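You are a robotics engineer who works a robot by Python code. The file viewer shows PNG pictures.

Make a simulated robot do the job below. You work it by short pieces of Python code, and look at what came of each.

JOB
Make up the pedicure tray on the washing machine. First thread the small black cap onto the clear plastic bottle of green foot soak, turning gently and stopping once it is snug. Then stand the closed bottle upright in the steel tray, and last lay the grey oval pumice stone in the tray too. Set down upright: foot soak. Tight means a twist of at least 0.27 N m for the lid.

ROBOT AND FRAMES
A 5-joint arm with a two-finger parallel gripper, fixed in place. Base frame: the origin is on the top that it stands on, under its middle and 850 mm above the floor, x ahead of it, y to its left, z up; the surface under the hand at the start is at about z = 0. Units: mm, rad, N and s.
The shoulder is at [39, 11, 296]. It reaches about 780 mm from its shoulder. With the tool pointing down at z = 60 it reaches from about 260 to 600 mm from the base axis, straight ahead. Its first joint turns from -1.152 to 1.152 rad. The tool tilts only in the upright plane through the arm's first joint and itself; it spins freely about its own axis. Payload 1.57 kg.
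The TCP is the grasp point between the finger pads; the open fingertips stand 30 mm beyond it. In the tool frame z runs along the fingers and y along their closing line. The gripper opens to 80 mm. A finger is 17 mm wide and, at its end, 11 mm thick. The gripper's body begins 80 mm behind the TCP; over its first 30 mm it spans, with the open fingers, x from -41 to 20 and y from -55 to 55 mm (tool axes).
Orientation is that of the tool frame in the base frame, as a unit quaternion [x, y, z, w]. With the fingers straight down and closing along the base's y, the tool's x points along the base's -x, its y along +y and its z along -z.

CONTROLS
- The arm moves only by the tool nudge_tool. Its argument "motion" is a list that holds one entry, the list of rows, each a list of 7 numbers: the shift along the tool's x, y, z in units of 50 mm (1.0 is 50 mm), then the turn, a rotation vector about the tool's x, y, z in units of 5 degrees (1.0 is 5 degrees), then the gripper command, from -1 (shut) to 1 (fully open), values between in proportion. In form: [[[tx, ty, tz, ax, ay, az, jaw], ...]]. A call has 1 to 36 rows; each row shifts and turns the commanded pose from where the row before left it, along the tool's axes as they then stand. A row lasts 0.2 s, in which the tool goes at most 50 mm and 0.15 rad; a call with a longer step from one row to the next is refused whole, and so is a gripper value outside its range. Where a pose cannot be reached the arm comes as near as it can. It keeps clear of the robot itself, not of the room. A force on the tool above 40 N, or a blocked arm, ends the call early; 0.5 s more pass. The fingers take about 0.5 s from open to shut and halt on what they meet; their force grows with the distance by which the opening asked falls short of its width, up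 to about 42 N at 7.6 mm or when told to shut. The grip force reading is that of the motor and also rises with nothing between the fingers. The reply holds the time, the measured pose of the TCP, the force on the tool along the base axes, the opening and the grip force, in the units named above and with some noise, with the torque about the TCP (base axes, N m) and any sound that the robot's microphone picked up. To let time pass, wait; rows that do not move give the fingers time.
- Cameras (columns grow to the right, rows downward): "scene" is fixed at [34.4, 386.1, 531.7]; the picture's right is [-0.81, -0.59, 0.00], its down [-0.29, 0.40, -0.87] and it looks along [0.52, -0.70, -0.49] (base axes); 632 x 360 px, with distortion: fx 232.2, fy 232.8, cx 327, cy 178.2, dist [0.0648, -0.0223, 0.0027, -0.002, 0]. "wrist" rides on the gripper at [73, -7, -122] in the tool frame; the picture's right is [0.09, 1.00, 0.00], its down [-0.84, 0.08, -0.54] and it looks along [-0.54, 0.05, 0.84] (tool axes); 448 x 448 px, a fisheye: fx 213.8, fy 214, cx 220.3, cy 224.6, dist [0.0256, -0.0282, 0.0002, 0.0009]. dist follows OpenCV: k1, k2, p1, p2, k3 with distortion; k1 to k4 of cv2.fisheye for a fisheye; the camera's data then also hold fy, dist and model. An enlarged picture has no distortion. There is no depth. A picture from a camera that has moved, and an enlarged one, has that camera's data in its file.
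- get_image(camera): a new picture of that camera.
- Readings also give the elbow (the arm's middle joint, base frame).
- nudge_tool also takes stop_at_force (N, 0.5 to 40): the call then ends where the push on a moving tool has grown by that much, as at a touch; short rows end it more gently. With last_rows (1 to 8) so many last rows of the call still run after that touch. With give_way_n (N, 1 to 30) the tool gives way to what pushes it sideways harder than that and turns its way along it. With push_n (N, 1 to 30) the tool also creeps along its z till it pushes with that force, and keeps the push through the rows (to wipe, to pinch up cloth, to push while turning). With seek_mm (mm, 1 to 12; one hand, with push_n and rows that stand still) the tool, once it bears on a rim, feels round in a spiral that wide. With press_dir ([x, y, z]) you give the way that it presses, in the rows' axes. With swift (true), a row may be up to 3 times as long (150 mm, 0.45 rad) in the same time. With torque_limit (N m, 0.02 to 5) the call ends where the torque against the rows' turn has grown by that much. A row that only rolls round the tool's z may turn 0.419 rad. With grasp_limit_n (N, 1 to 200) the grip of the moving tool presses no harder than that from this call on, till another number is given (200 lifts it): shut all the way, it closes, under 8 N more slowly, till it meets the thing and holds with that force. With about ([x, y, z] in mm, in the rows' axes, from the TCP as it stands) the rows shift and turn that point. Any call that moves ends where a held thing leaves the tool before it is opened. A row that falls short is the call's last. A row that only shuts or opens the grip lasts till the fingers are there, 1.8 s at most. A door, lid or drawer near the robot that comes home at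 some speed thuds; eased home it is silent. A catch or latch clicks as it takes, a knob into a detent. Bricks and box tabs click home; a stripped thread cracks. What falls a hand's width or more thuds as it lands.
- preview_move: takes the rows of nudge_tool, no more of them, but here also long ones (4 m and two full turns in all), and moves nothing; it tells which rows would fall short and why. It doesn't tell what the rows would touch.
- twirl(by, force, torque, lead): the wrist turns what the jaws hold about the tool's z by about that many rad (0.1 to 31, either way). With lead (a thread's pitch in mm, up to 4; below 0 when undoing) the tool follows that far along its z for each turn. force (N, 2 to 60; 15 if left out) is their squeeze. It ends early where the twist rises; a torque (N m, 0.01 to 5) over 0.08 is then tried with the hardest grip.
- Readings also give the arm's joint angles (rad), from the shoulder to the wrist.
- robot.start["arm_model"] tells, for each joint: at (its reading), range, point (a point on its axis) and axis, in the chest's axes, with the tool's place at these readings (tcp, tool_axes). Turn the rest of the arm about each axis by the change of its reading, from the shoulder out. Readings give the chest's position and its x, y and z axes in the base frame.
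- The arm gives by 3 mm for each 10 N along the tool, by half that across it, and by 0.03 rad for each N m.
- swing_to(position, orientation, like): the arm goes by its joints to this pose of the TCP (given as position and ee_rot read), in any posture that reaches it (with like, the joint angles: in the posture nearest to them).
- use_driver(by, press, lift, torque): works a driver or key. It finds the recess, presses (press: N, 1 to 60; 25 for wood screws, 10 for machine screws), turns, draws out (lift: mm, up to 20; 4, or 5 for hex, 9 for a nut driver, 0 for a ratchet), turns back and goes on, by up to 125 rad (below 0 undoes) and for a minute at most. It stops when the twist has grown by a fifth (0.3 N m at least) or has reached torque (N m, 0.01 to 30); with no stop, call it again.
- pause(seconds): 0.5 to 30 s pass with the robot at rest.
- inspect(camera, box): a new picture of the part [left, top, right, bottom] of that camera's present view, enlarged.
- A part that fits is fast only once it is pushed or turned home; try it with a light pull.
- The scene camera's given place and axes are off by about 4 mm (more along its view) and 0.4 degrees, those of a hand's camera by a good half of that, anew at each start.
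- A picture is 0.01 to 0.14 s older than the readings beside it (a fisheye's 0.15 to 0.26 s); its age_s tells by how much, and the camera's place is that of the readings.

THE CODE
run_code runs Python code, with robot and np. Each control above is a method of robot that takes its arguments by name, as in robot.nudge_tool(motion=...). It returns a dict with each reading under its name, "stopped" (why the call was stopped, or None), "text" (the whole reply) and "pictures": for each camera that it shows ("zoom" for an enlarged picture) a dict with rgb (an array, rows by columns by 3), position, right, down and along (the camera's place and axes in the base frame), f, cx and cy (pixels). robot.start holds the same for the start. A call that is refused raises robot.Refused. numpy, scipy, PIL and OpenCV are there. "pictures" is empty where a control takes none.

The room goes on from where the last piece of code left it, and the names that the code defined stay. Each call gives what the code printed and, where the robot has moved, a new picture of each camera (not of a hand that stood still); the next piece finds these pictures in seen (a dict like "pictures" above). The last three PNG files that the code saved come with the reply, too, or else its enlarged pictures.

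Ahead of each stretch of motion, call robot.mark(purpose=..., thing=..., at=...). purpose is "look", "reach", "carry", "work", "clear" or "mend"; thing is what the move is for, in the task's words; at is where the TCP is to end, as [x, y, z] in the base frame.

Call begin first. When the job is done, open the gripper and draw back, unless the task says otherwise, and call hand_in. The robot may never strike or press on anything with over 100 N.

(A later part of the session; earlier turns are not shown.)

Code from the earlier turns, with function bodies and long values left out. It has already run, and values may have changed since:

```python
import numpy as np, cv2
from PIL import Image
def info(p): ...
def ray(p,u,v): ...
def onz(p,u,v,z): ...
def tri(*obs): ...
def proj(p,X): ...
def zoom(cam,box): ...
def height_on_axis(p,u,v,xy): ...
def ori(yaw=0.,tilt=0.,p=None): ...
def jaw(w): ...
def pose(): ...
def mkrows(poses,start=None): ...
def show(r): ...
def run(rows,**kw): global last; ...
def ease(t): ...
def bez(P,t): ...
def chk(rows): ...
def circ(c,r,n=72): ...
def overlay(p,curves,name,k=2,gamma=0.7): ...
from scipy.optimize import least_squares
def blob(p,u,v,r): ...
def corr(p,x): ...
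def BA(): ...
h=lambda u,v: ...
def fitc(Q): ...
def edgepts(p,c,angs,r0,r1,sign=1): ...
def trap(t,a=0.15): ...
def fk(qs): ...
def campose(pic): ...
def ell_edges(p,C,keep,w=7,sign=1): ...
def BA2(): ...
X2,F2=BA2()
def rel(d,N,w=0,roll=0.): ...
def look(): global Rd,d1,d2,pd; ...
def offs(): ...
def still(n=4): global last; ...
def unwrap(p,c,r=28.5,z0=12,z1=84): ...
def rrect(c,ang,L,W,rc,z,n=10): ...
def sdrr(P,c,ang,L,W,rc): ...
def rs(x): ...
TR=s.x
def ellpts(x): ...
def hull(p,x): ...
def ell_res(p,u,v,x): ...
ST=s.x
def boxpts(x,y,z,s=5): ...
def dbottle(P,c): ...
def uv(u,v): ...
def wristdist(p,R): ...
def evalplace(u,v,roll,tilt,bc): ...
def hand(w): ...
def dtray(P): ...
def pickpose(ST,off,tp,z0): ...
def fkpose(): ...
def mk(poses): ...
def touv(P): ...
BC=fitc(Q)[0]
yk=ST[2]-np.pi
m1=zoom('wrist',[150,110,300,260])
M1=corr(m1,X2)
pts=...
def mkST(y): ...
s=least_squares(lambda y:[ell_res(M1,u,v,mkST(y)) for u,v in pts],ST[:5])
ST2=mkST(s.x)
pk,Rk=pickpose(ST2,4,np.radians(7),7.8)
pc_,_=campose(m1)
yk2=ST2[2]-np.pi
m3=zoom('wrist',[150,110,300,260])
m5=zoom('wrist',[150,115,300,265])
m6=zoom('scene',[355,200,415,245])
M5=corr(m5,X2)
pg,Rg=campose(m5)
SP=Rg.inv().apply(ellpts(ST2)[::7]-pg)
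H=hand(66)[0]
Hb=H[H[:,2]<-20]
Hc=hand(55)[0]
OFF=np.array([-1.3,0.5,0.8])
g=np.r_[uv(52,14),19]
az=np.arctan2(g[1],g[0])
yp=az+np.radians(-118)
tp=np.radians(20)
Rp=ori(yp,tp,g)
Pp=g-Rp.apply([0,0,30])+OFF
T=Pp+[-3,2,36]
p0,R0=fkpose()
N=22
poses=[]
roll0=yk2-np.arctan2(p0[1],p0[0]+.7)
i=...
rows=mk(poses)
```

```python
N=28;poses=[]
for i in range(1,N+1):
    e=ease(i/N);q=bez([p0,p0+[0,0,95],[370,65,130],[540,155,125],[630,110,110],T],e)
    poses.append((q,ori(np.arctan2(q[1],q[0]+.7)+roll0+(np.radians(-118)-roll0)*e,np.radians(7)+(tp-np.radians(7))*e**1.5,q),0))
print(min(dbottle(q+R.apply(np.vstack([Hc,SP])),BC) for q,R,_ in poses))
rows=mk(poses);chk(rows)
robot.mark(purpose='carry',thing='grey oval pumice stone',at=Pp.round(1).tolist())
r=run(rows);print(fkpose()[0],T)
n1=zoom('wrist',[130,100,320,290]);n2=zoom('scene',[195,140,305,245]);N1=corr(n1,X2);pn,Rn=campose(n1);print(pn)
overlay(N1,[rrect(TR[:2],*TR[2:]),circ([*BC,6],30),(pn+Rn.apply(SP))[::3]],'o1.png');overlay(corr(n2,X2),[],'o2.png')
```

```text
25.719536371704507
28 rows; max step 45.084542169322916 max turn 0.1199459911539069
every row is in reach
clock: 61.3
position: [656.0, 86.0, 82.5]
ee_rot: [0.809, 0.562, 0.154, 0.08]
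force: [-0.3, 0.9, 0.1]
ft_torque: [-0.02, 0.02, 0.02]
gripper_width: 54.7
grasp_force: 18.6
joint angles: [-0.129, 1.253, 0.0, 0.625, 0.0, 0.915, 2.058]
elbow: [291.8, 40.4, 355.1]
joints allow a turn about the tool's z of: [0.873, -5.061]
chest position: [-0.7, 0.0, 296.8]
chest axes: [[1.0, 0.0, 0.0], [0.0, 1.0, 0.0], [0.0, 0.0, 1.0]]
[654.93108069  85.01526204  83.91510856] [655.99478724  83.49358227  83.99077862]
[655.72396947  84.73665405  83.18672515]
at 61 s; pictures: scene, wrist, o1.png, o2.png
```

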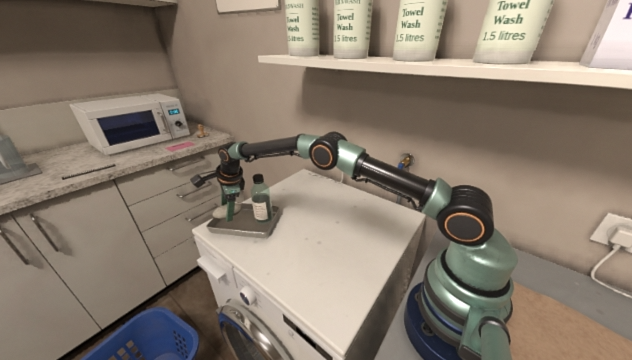

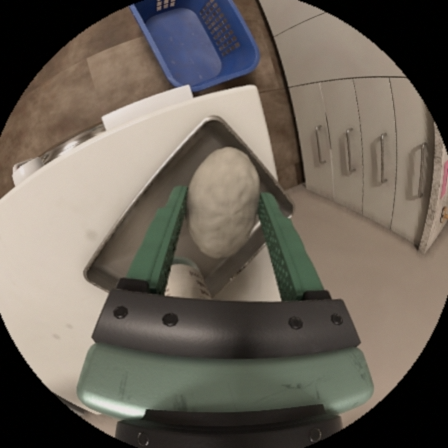

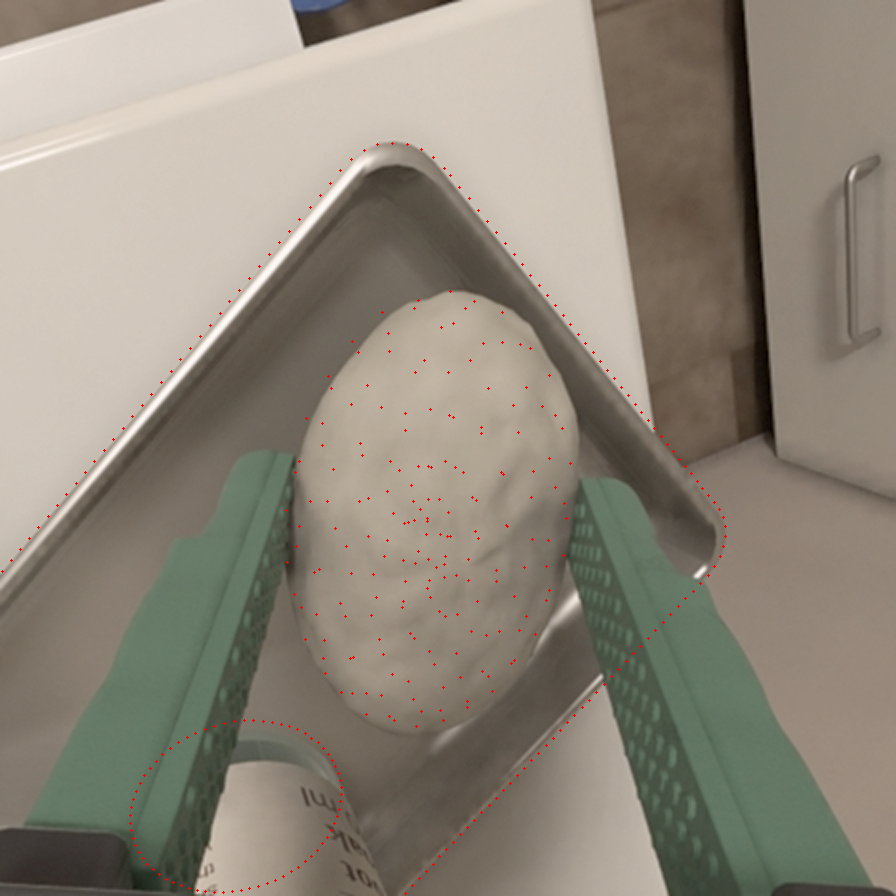

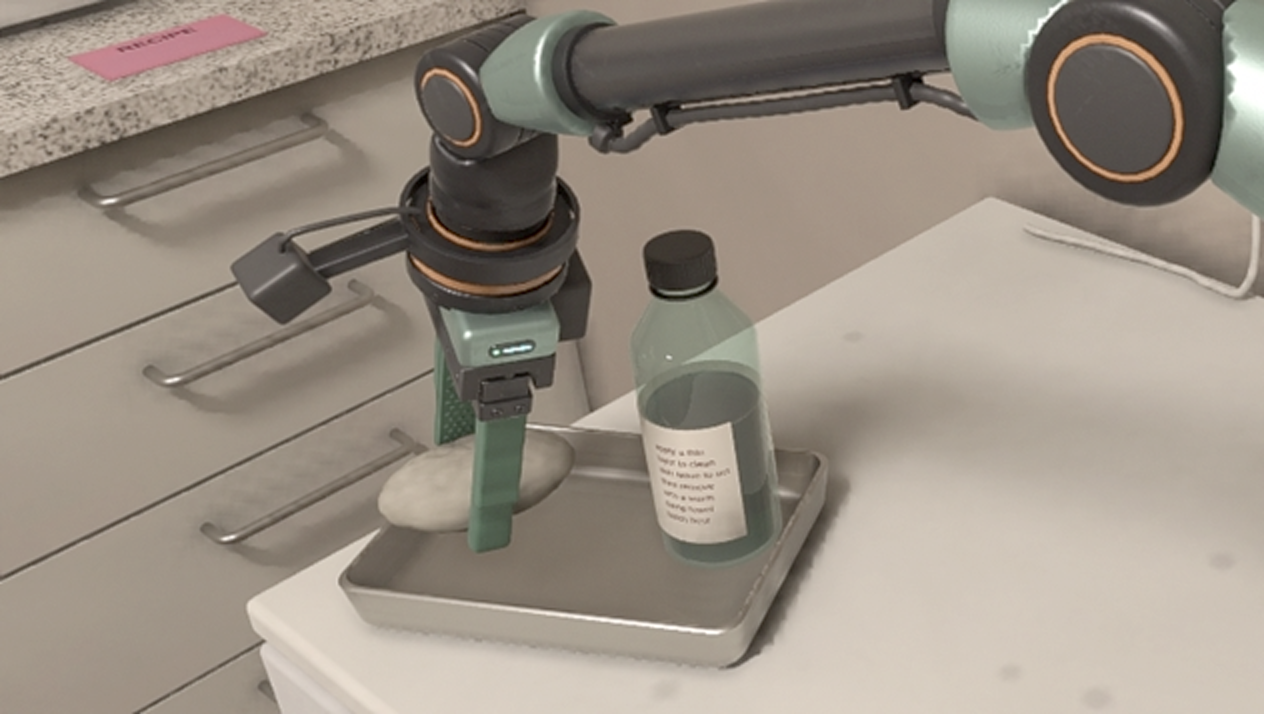

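```python
p0,R0=fkpose();Pf=Pp+[-0.3,-0.8,-1.0];poses=[]
for f in (0.12,0.25,0.38,0.51,0.64,0.77,0.88,0.95,1.0):
    q=p0+(Pf-p0)*[min(1,f*1.6),min(1,f*1.6),f];poses.append((q,ori(yp,tp,q),0))
rows=mk(poses);chk(rows)
r=run(rows,stop_at_force=3);print(fkpose()[0],Pf)
n1=zoom('wrist',[130,100,320,290]);n2=zoom('scene',[200,160,295,242]);pn,Rn=campose(n1);print(pn,(pn+Rn.apply(SP))[:,2].min(),(pn+Rn.apply(Hc))[:,2].min(),dtray(pn+Rn.apply(H)),dtray(pn+Rn.apply(SP)))
overlay(n1,[],'o1.png');overlay(n2,[],'o2.png')
```

```text
9 rows; max step 4.945953649726373 max turn 0.010121499234705771
every row is in reach
clock: 63.4
position: [659.5, 79.7, 46.7]
ee_rot: [0.812, 0.558, 0.154, 0.08]
force: [0.8, 0.7, -0.8]
ft_torque: [0.02, -0.02, -0.03]
gripper_width: 54.7
grasp_force: 18.6
joint angles: [-0.12, 1.37, 0.0, 0.532, 0.0, 0.89, 2.058]
elbow: [296.0, 36.1, 326.6]
joints allow a turn about the tool's z of: [0.873, -5.061]
chest position: [-0.7, 0.0, 296.8]
chest axes: [[1.0, 0.0, 0.0], [0.0, 1.0, 0.0], [0.0, 0.0, 1.0]]
[659.14324745  79.52967272  47.09006691] [658.69478724  80.69358227  46.99077862]
[659.77928393  79.29378064  45.86628702] 8.175484424750103 4.435597472258827 7.806745349141654 12.142039578767921
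at 63 s; pictures: scene, wrist, o1.png, o2.png
```

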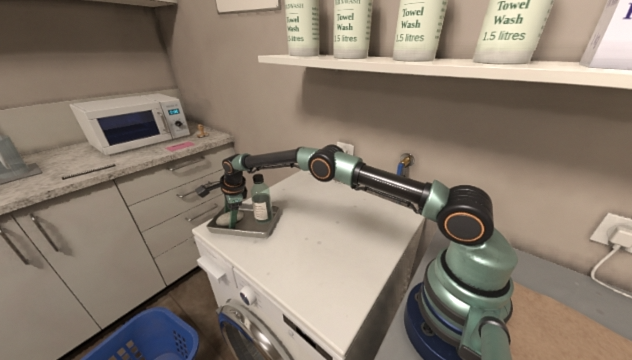

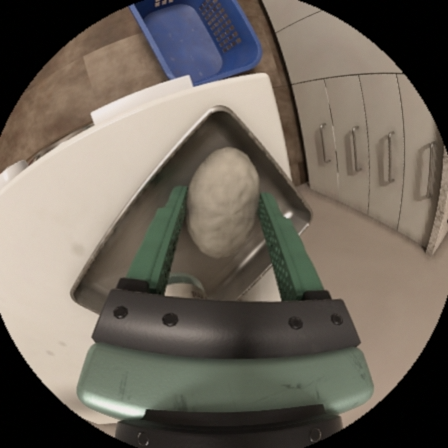

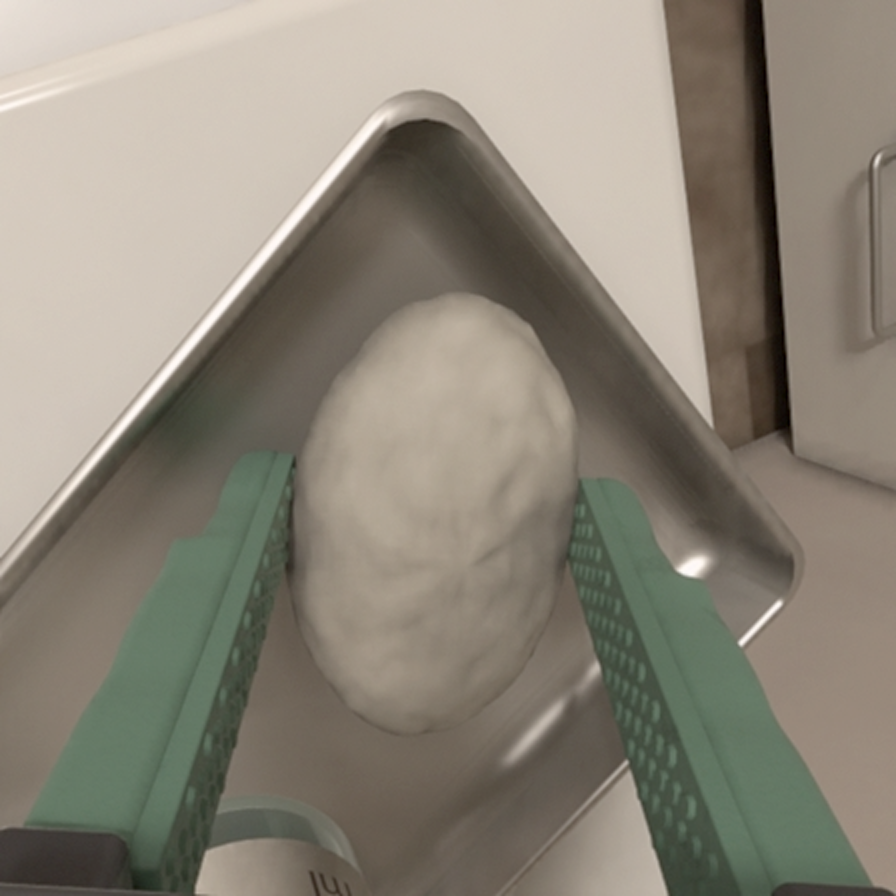

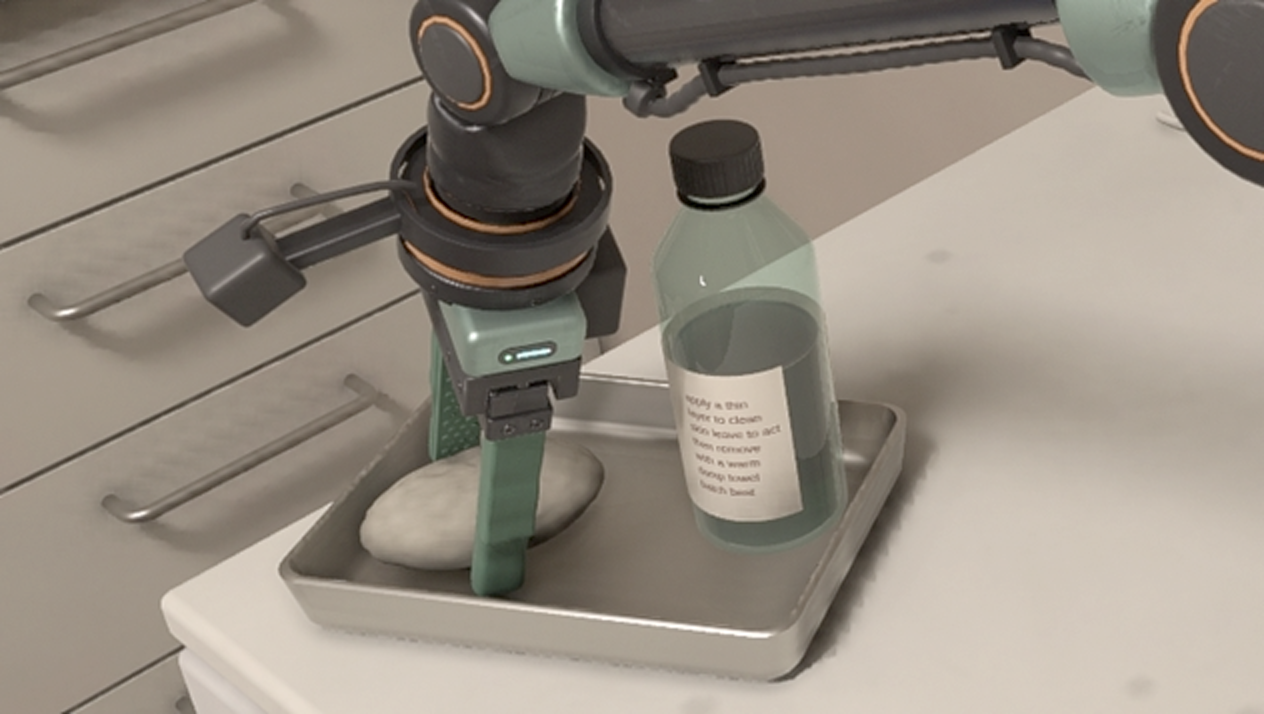

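```python
robot.mark(purpose='clear',thing='grey oval pumice stone',at=[545,125,240])
r=run([[0,0,0,0,0,0,jaw(66)]])
n1=zoom('wrist',[130,100,320,290]);n2=zoom('scene',[200,160,295,242])
p0,R0=fkpose();T=np.array([545,125,240.]);N=13;poses=[]
for i in range(1,N+1):
    e=ease(i/N);q=bez([p0,p0+[-17,0,70],[610,115,190],T],e)
    poses.append((q,ori(np.arctan2(q[1],q[0]+.7)+np.radians(-118),tp*(1-0.5*e**2),q),66+14*np.clip((e-.35)/.4,0,1)))
print([round(dbottle(q+R.apply(hand(w)[0]),BC)) for q,R,w in poses],[round(dtray(q+R.apply(hand(w)[0]))) for q,R,w in poses])
rows=mk(poses);chk(rows)
```

```text
clock: 64.0
position: [659.6, 79.7, 47.1]
ee_rot: [0.812, 0.558, 0.154, 0.08]
force: [0.2, 0.2, 1.4]
mean force: [0.23, -0.28, -0.01]
ft_torque: [-0.01, -0.03, 0.01]
gripper_width: 65.5
grasp_force: 0.0
joint angles: [-0.12, 1.368, 0.0, 0.532, 0.0, 0.892, 2.058]
elbow: [296.0, 36.1, 326.6]
joints allow a turn about the tool's z of: [0.873, -5.061]
chest position: [-0.7, 0.0, 296.8]
chest axes: [[1.0, 0.0, 0.0], [0.0, 1.0, 0.0], [0.0, 0.0, 1.0]]
[13, 14, 19, 26, 34, 53, 74, 81, 87, 91, 96, 99, 100] [10, 10, 20, 99, 99, 99, 99, 99, 99, 99, 99, 99, 99]
13 rows; max step 28.215515897641392 max turn 0.03102952246333886
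every row is in reach
at 64 s; pictures: scene, wrist, 150_zoom.png, 151_zoom.png
```

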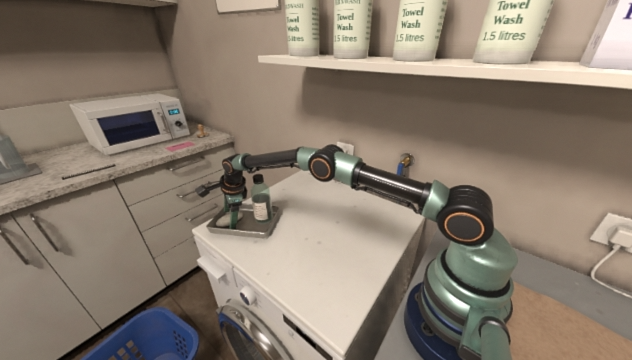

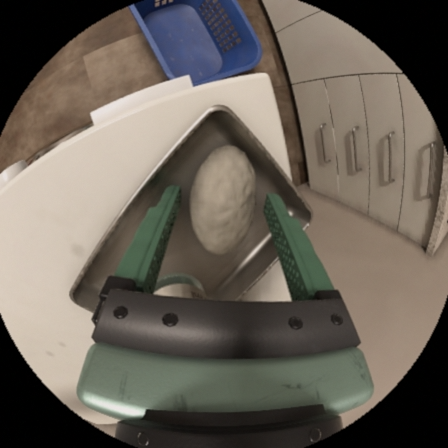

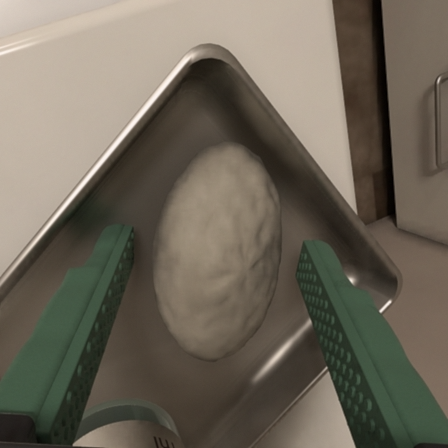

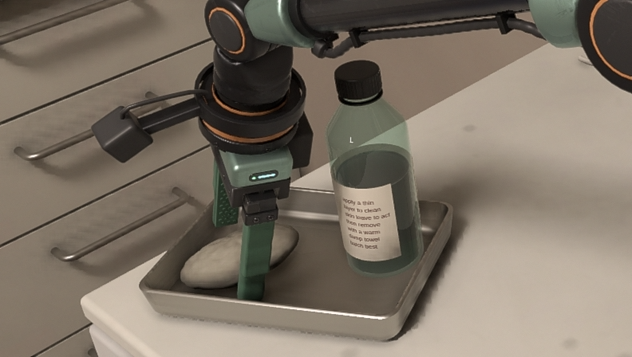

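```python
r=run(rows)
last=robot.pause(seconds=2);print(last['text'][-200:])
f1=zoom('scene',[200,168,295,242]);f2=zoom('wrist',[150,130,340,320]);f3=zoom('scene',[245,170,275,190])
```

```text
clock: 67.0
position: [545.5, 127.3, 238.0]
ee_rot: [0.791, 0.605, 0.081, 0.036]
force: [0.3, 0.1, -0.2]
ft_torque: [0.02, 0.01, -0.01]
gripper_width: 77.8
grasp_force: 0.0
joint angles: [-0.229, 0.679, 0.0, 1.075, 0.0, 1.21, 2.065]
elbow: [215.3, 48.4, 481.8]
joints allow a turn about the tool's z of: [0.873, -5.061]
chest position: [-0.7, 0.0, 296.8]
chest axes: [[1.0, 0.0, 0.0], [0.0, 1.0, 0.0], [0.0, 0.0, 1.0]]
p_force: 0.0
joint angles: [-0.229, 0.681, 0.0, 1.073, 0.0, 1.211, 2.066]
elbow: [214.4, 48.3, 482.1]
chest position: [-0.7, 0.0, 296.8]
chest axes: [[1.0, 0.0, 0.0], [0.0, 1.0, 0.0], [0.0, 0.0, 1.0]]
at 69 s; pictures: scene, wrist, 156_zoom.png, 157_zoom.png, 158_zoom.png
```

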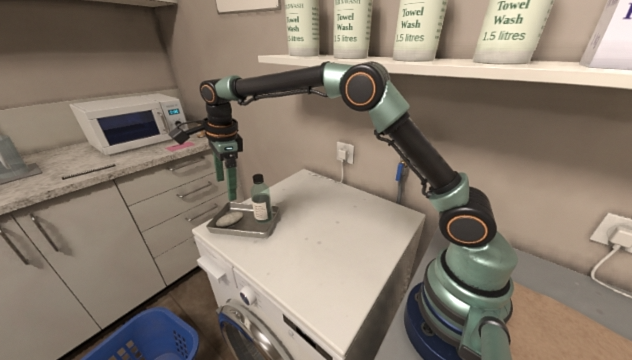

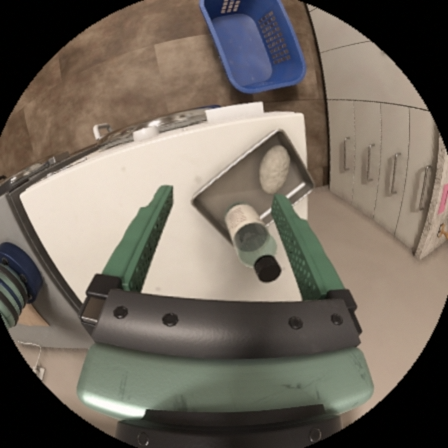

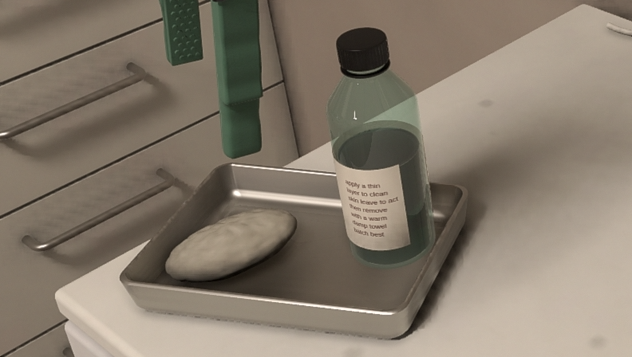

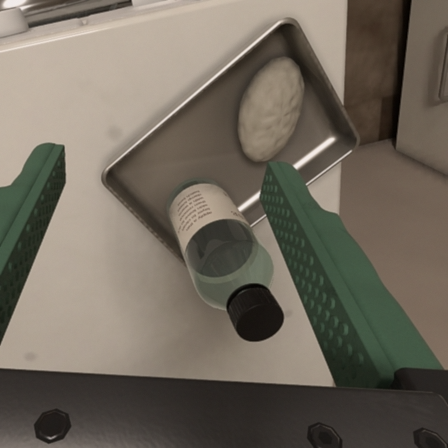

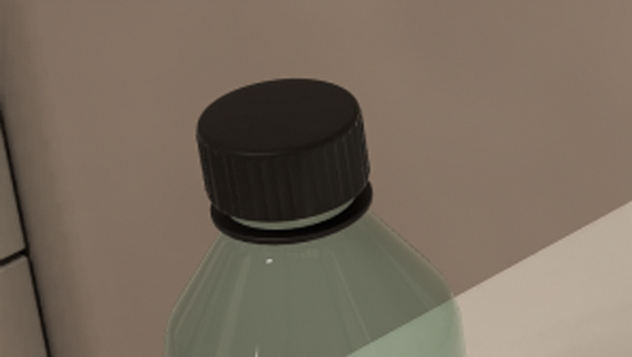

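```python
F1,F2_,F3=corr(f1,X2),corr(f2,X2),corr(f3,X2)
ct=tri((F3,278.5,116),(F2_,259,323));print('cap top',ct)
c=ct[0]
overlay(F1,[rrect(TR[:2],*TR[2:]),circ(c,15.5,30),circ([c[0],c[1],8],29.7,40),circ([c[0],c[1],122],29.7,40)],'o1.png')
overlay(F2_,[rrect(TR[:2],*TR[2:]),circ(c,15.5,30),circ([c[0],c[1],8],29.7,40),circ([c[0],c[1],122],29.7,40)],'o2.png')
```

```text
cap top (array([593.3,   0.6, 176. ]), [0.3, 0.3])
at 69 s; pictures: o1.png, o2.png
```

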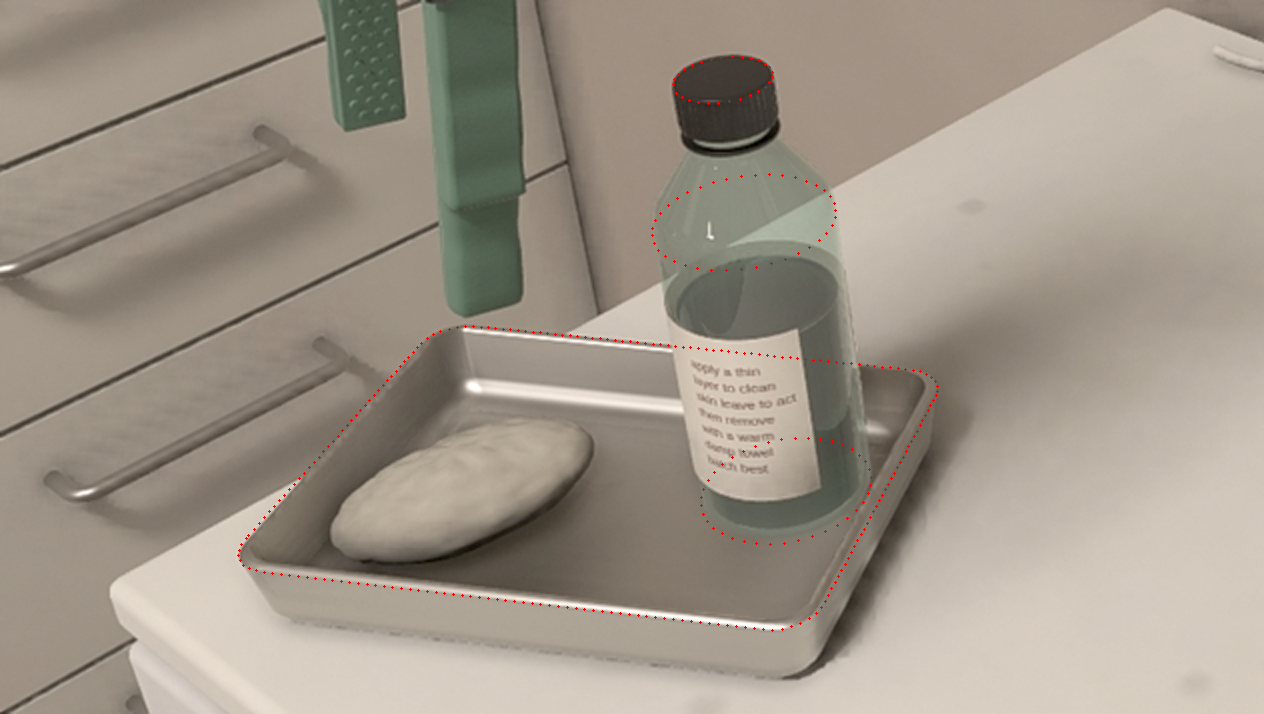

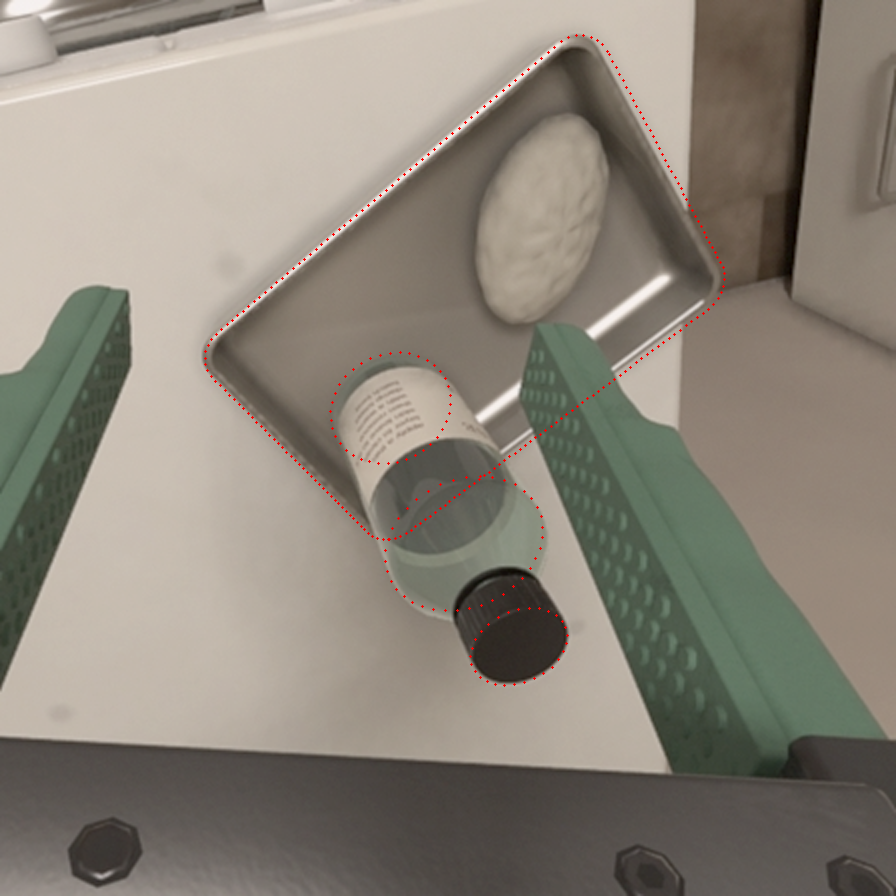

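Request:
hand_in()

```text
Handed in.
```

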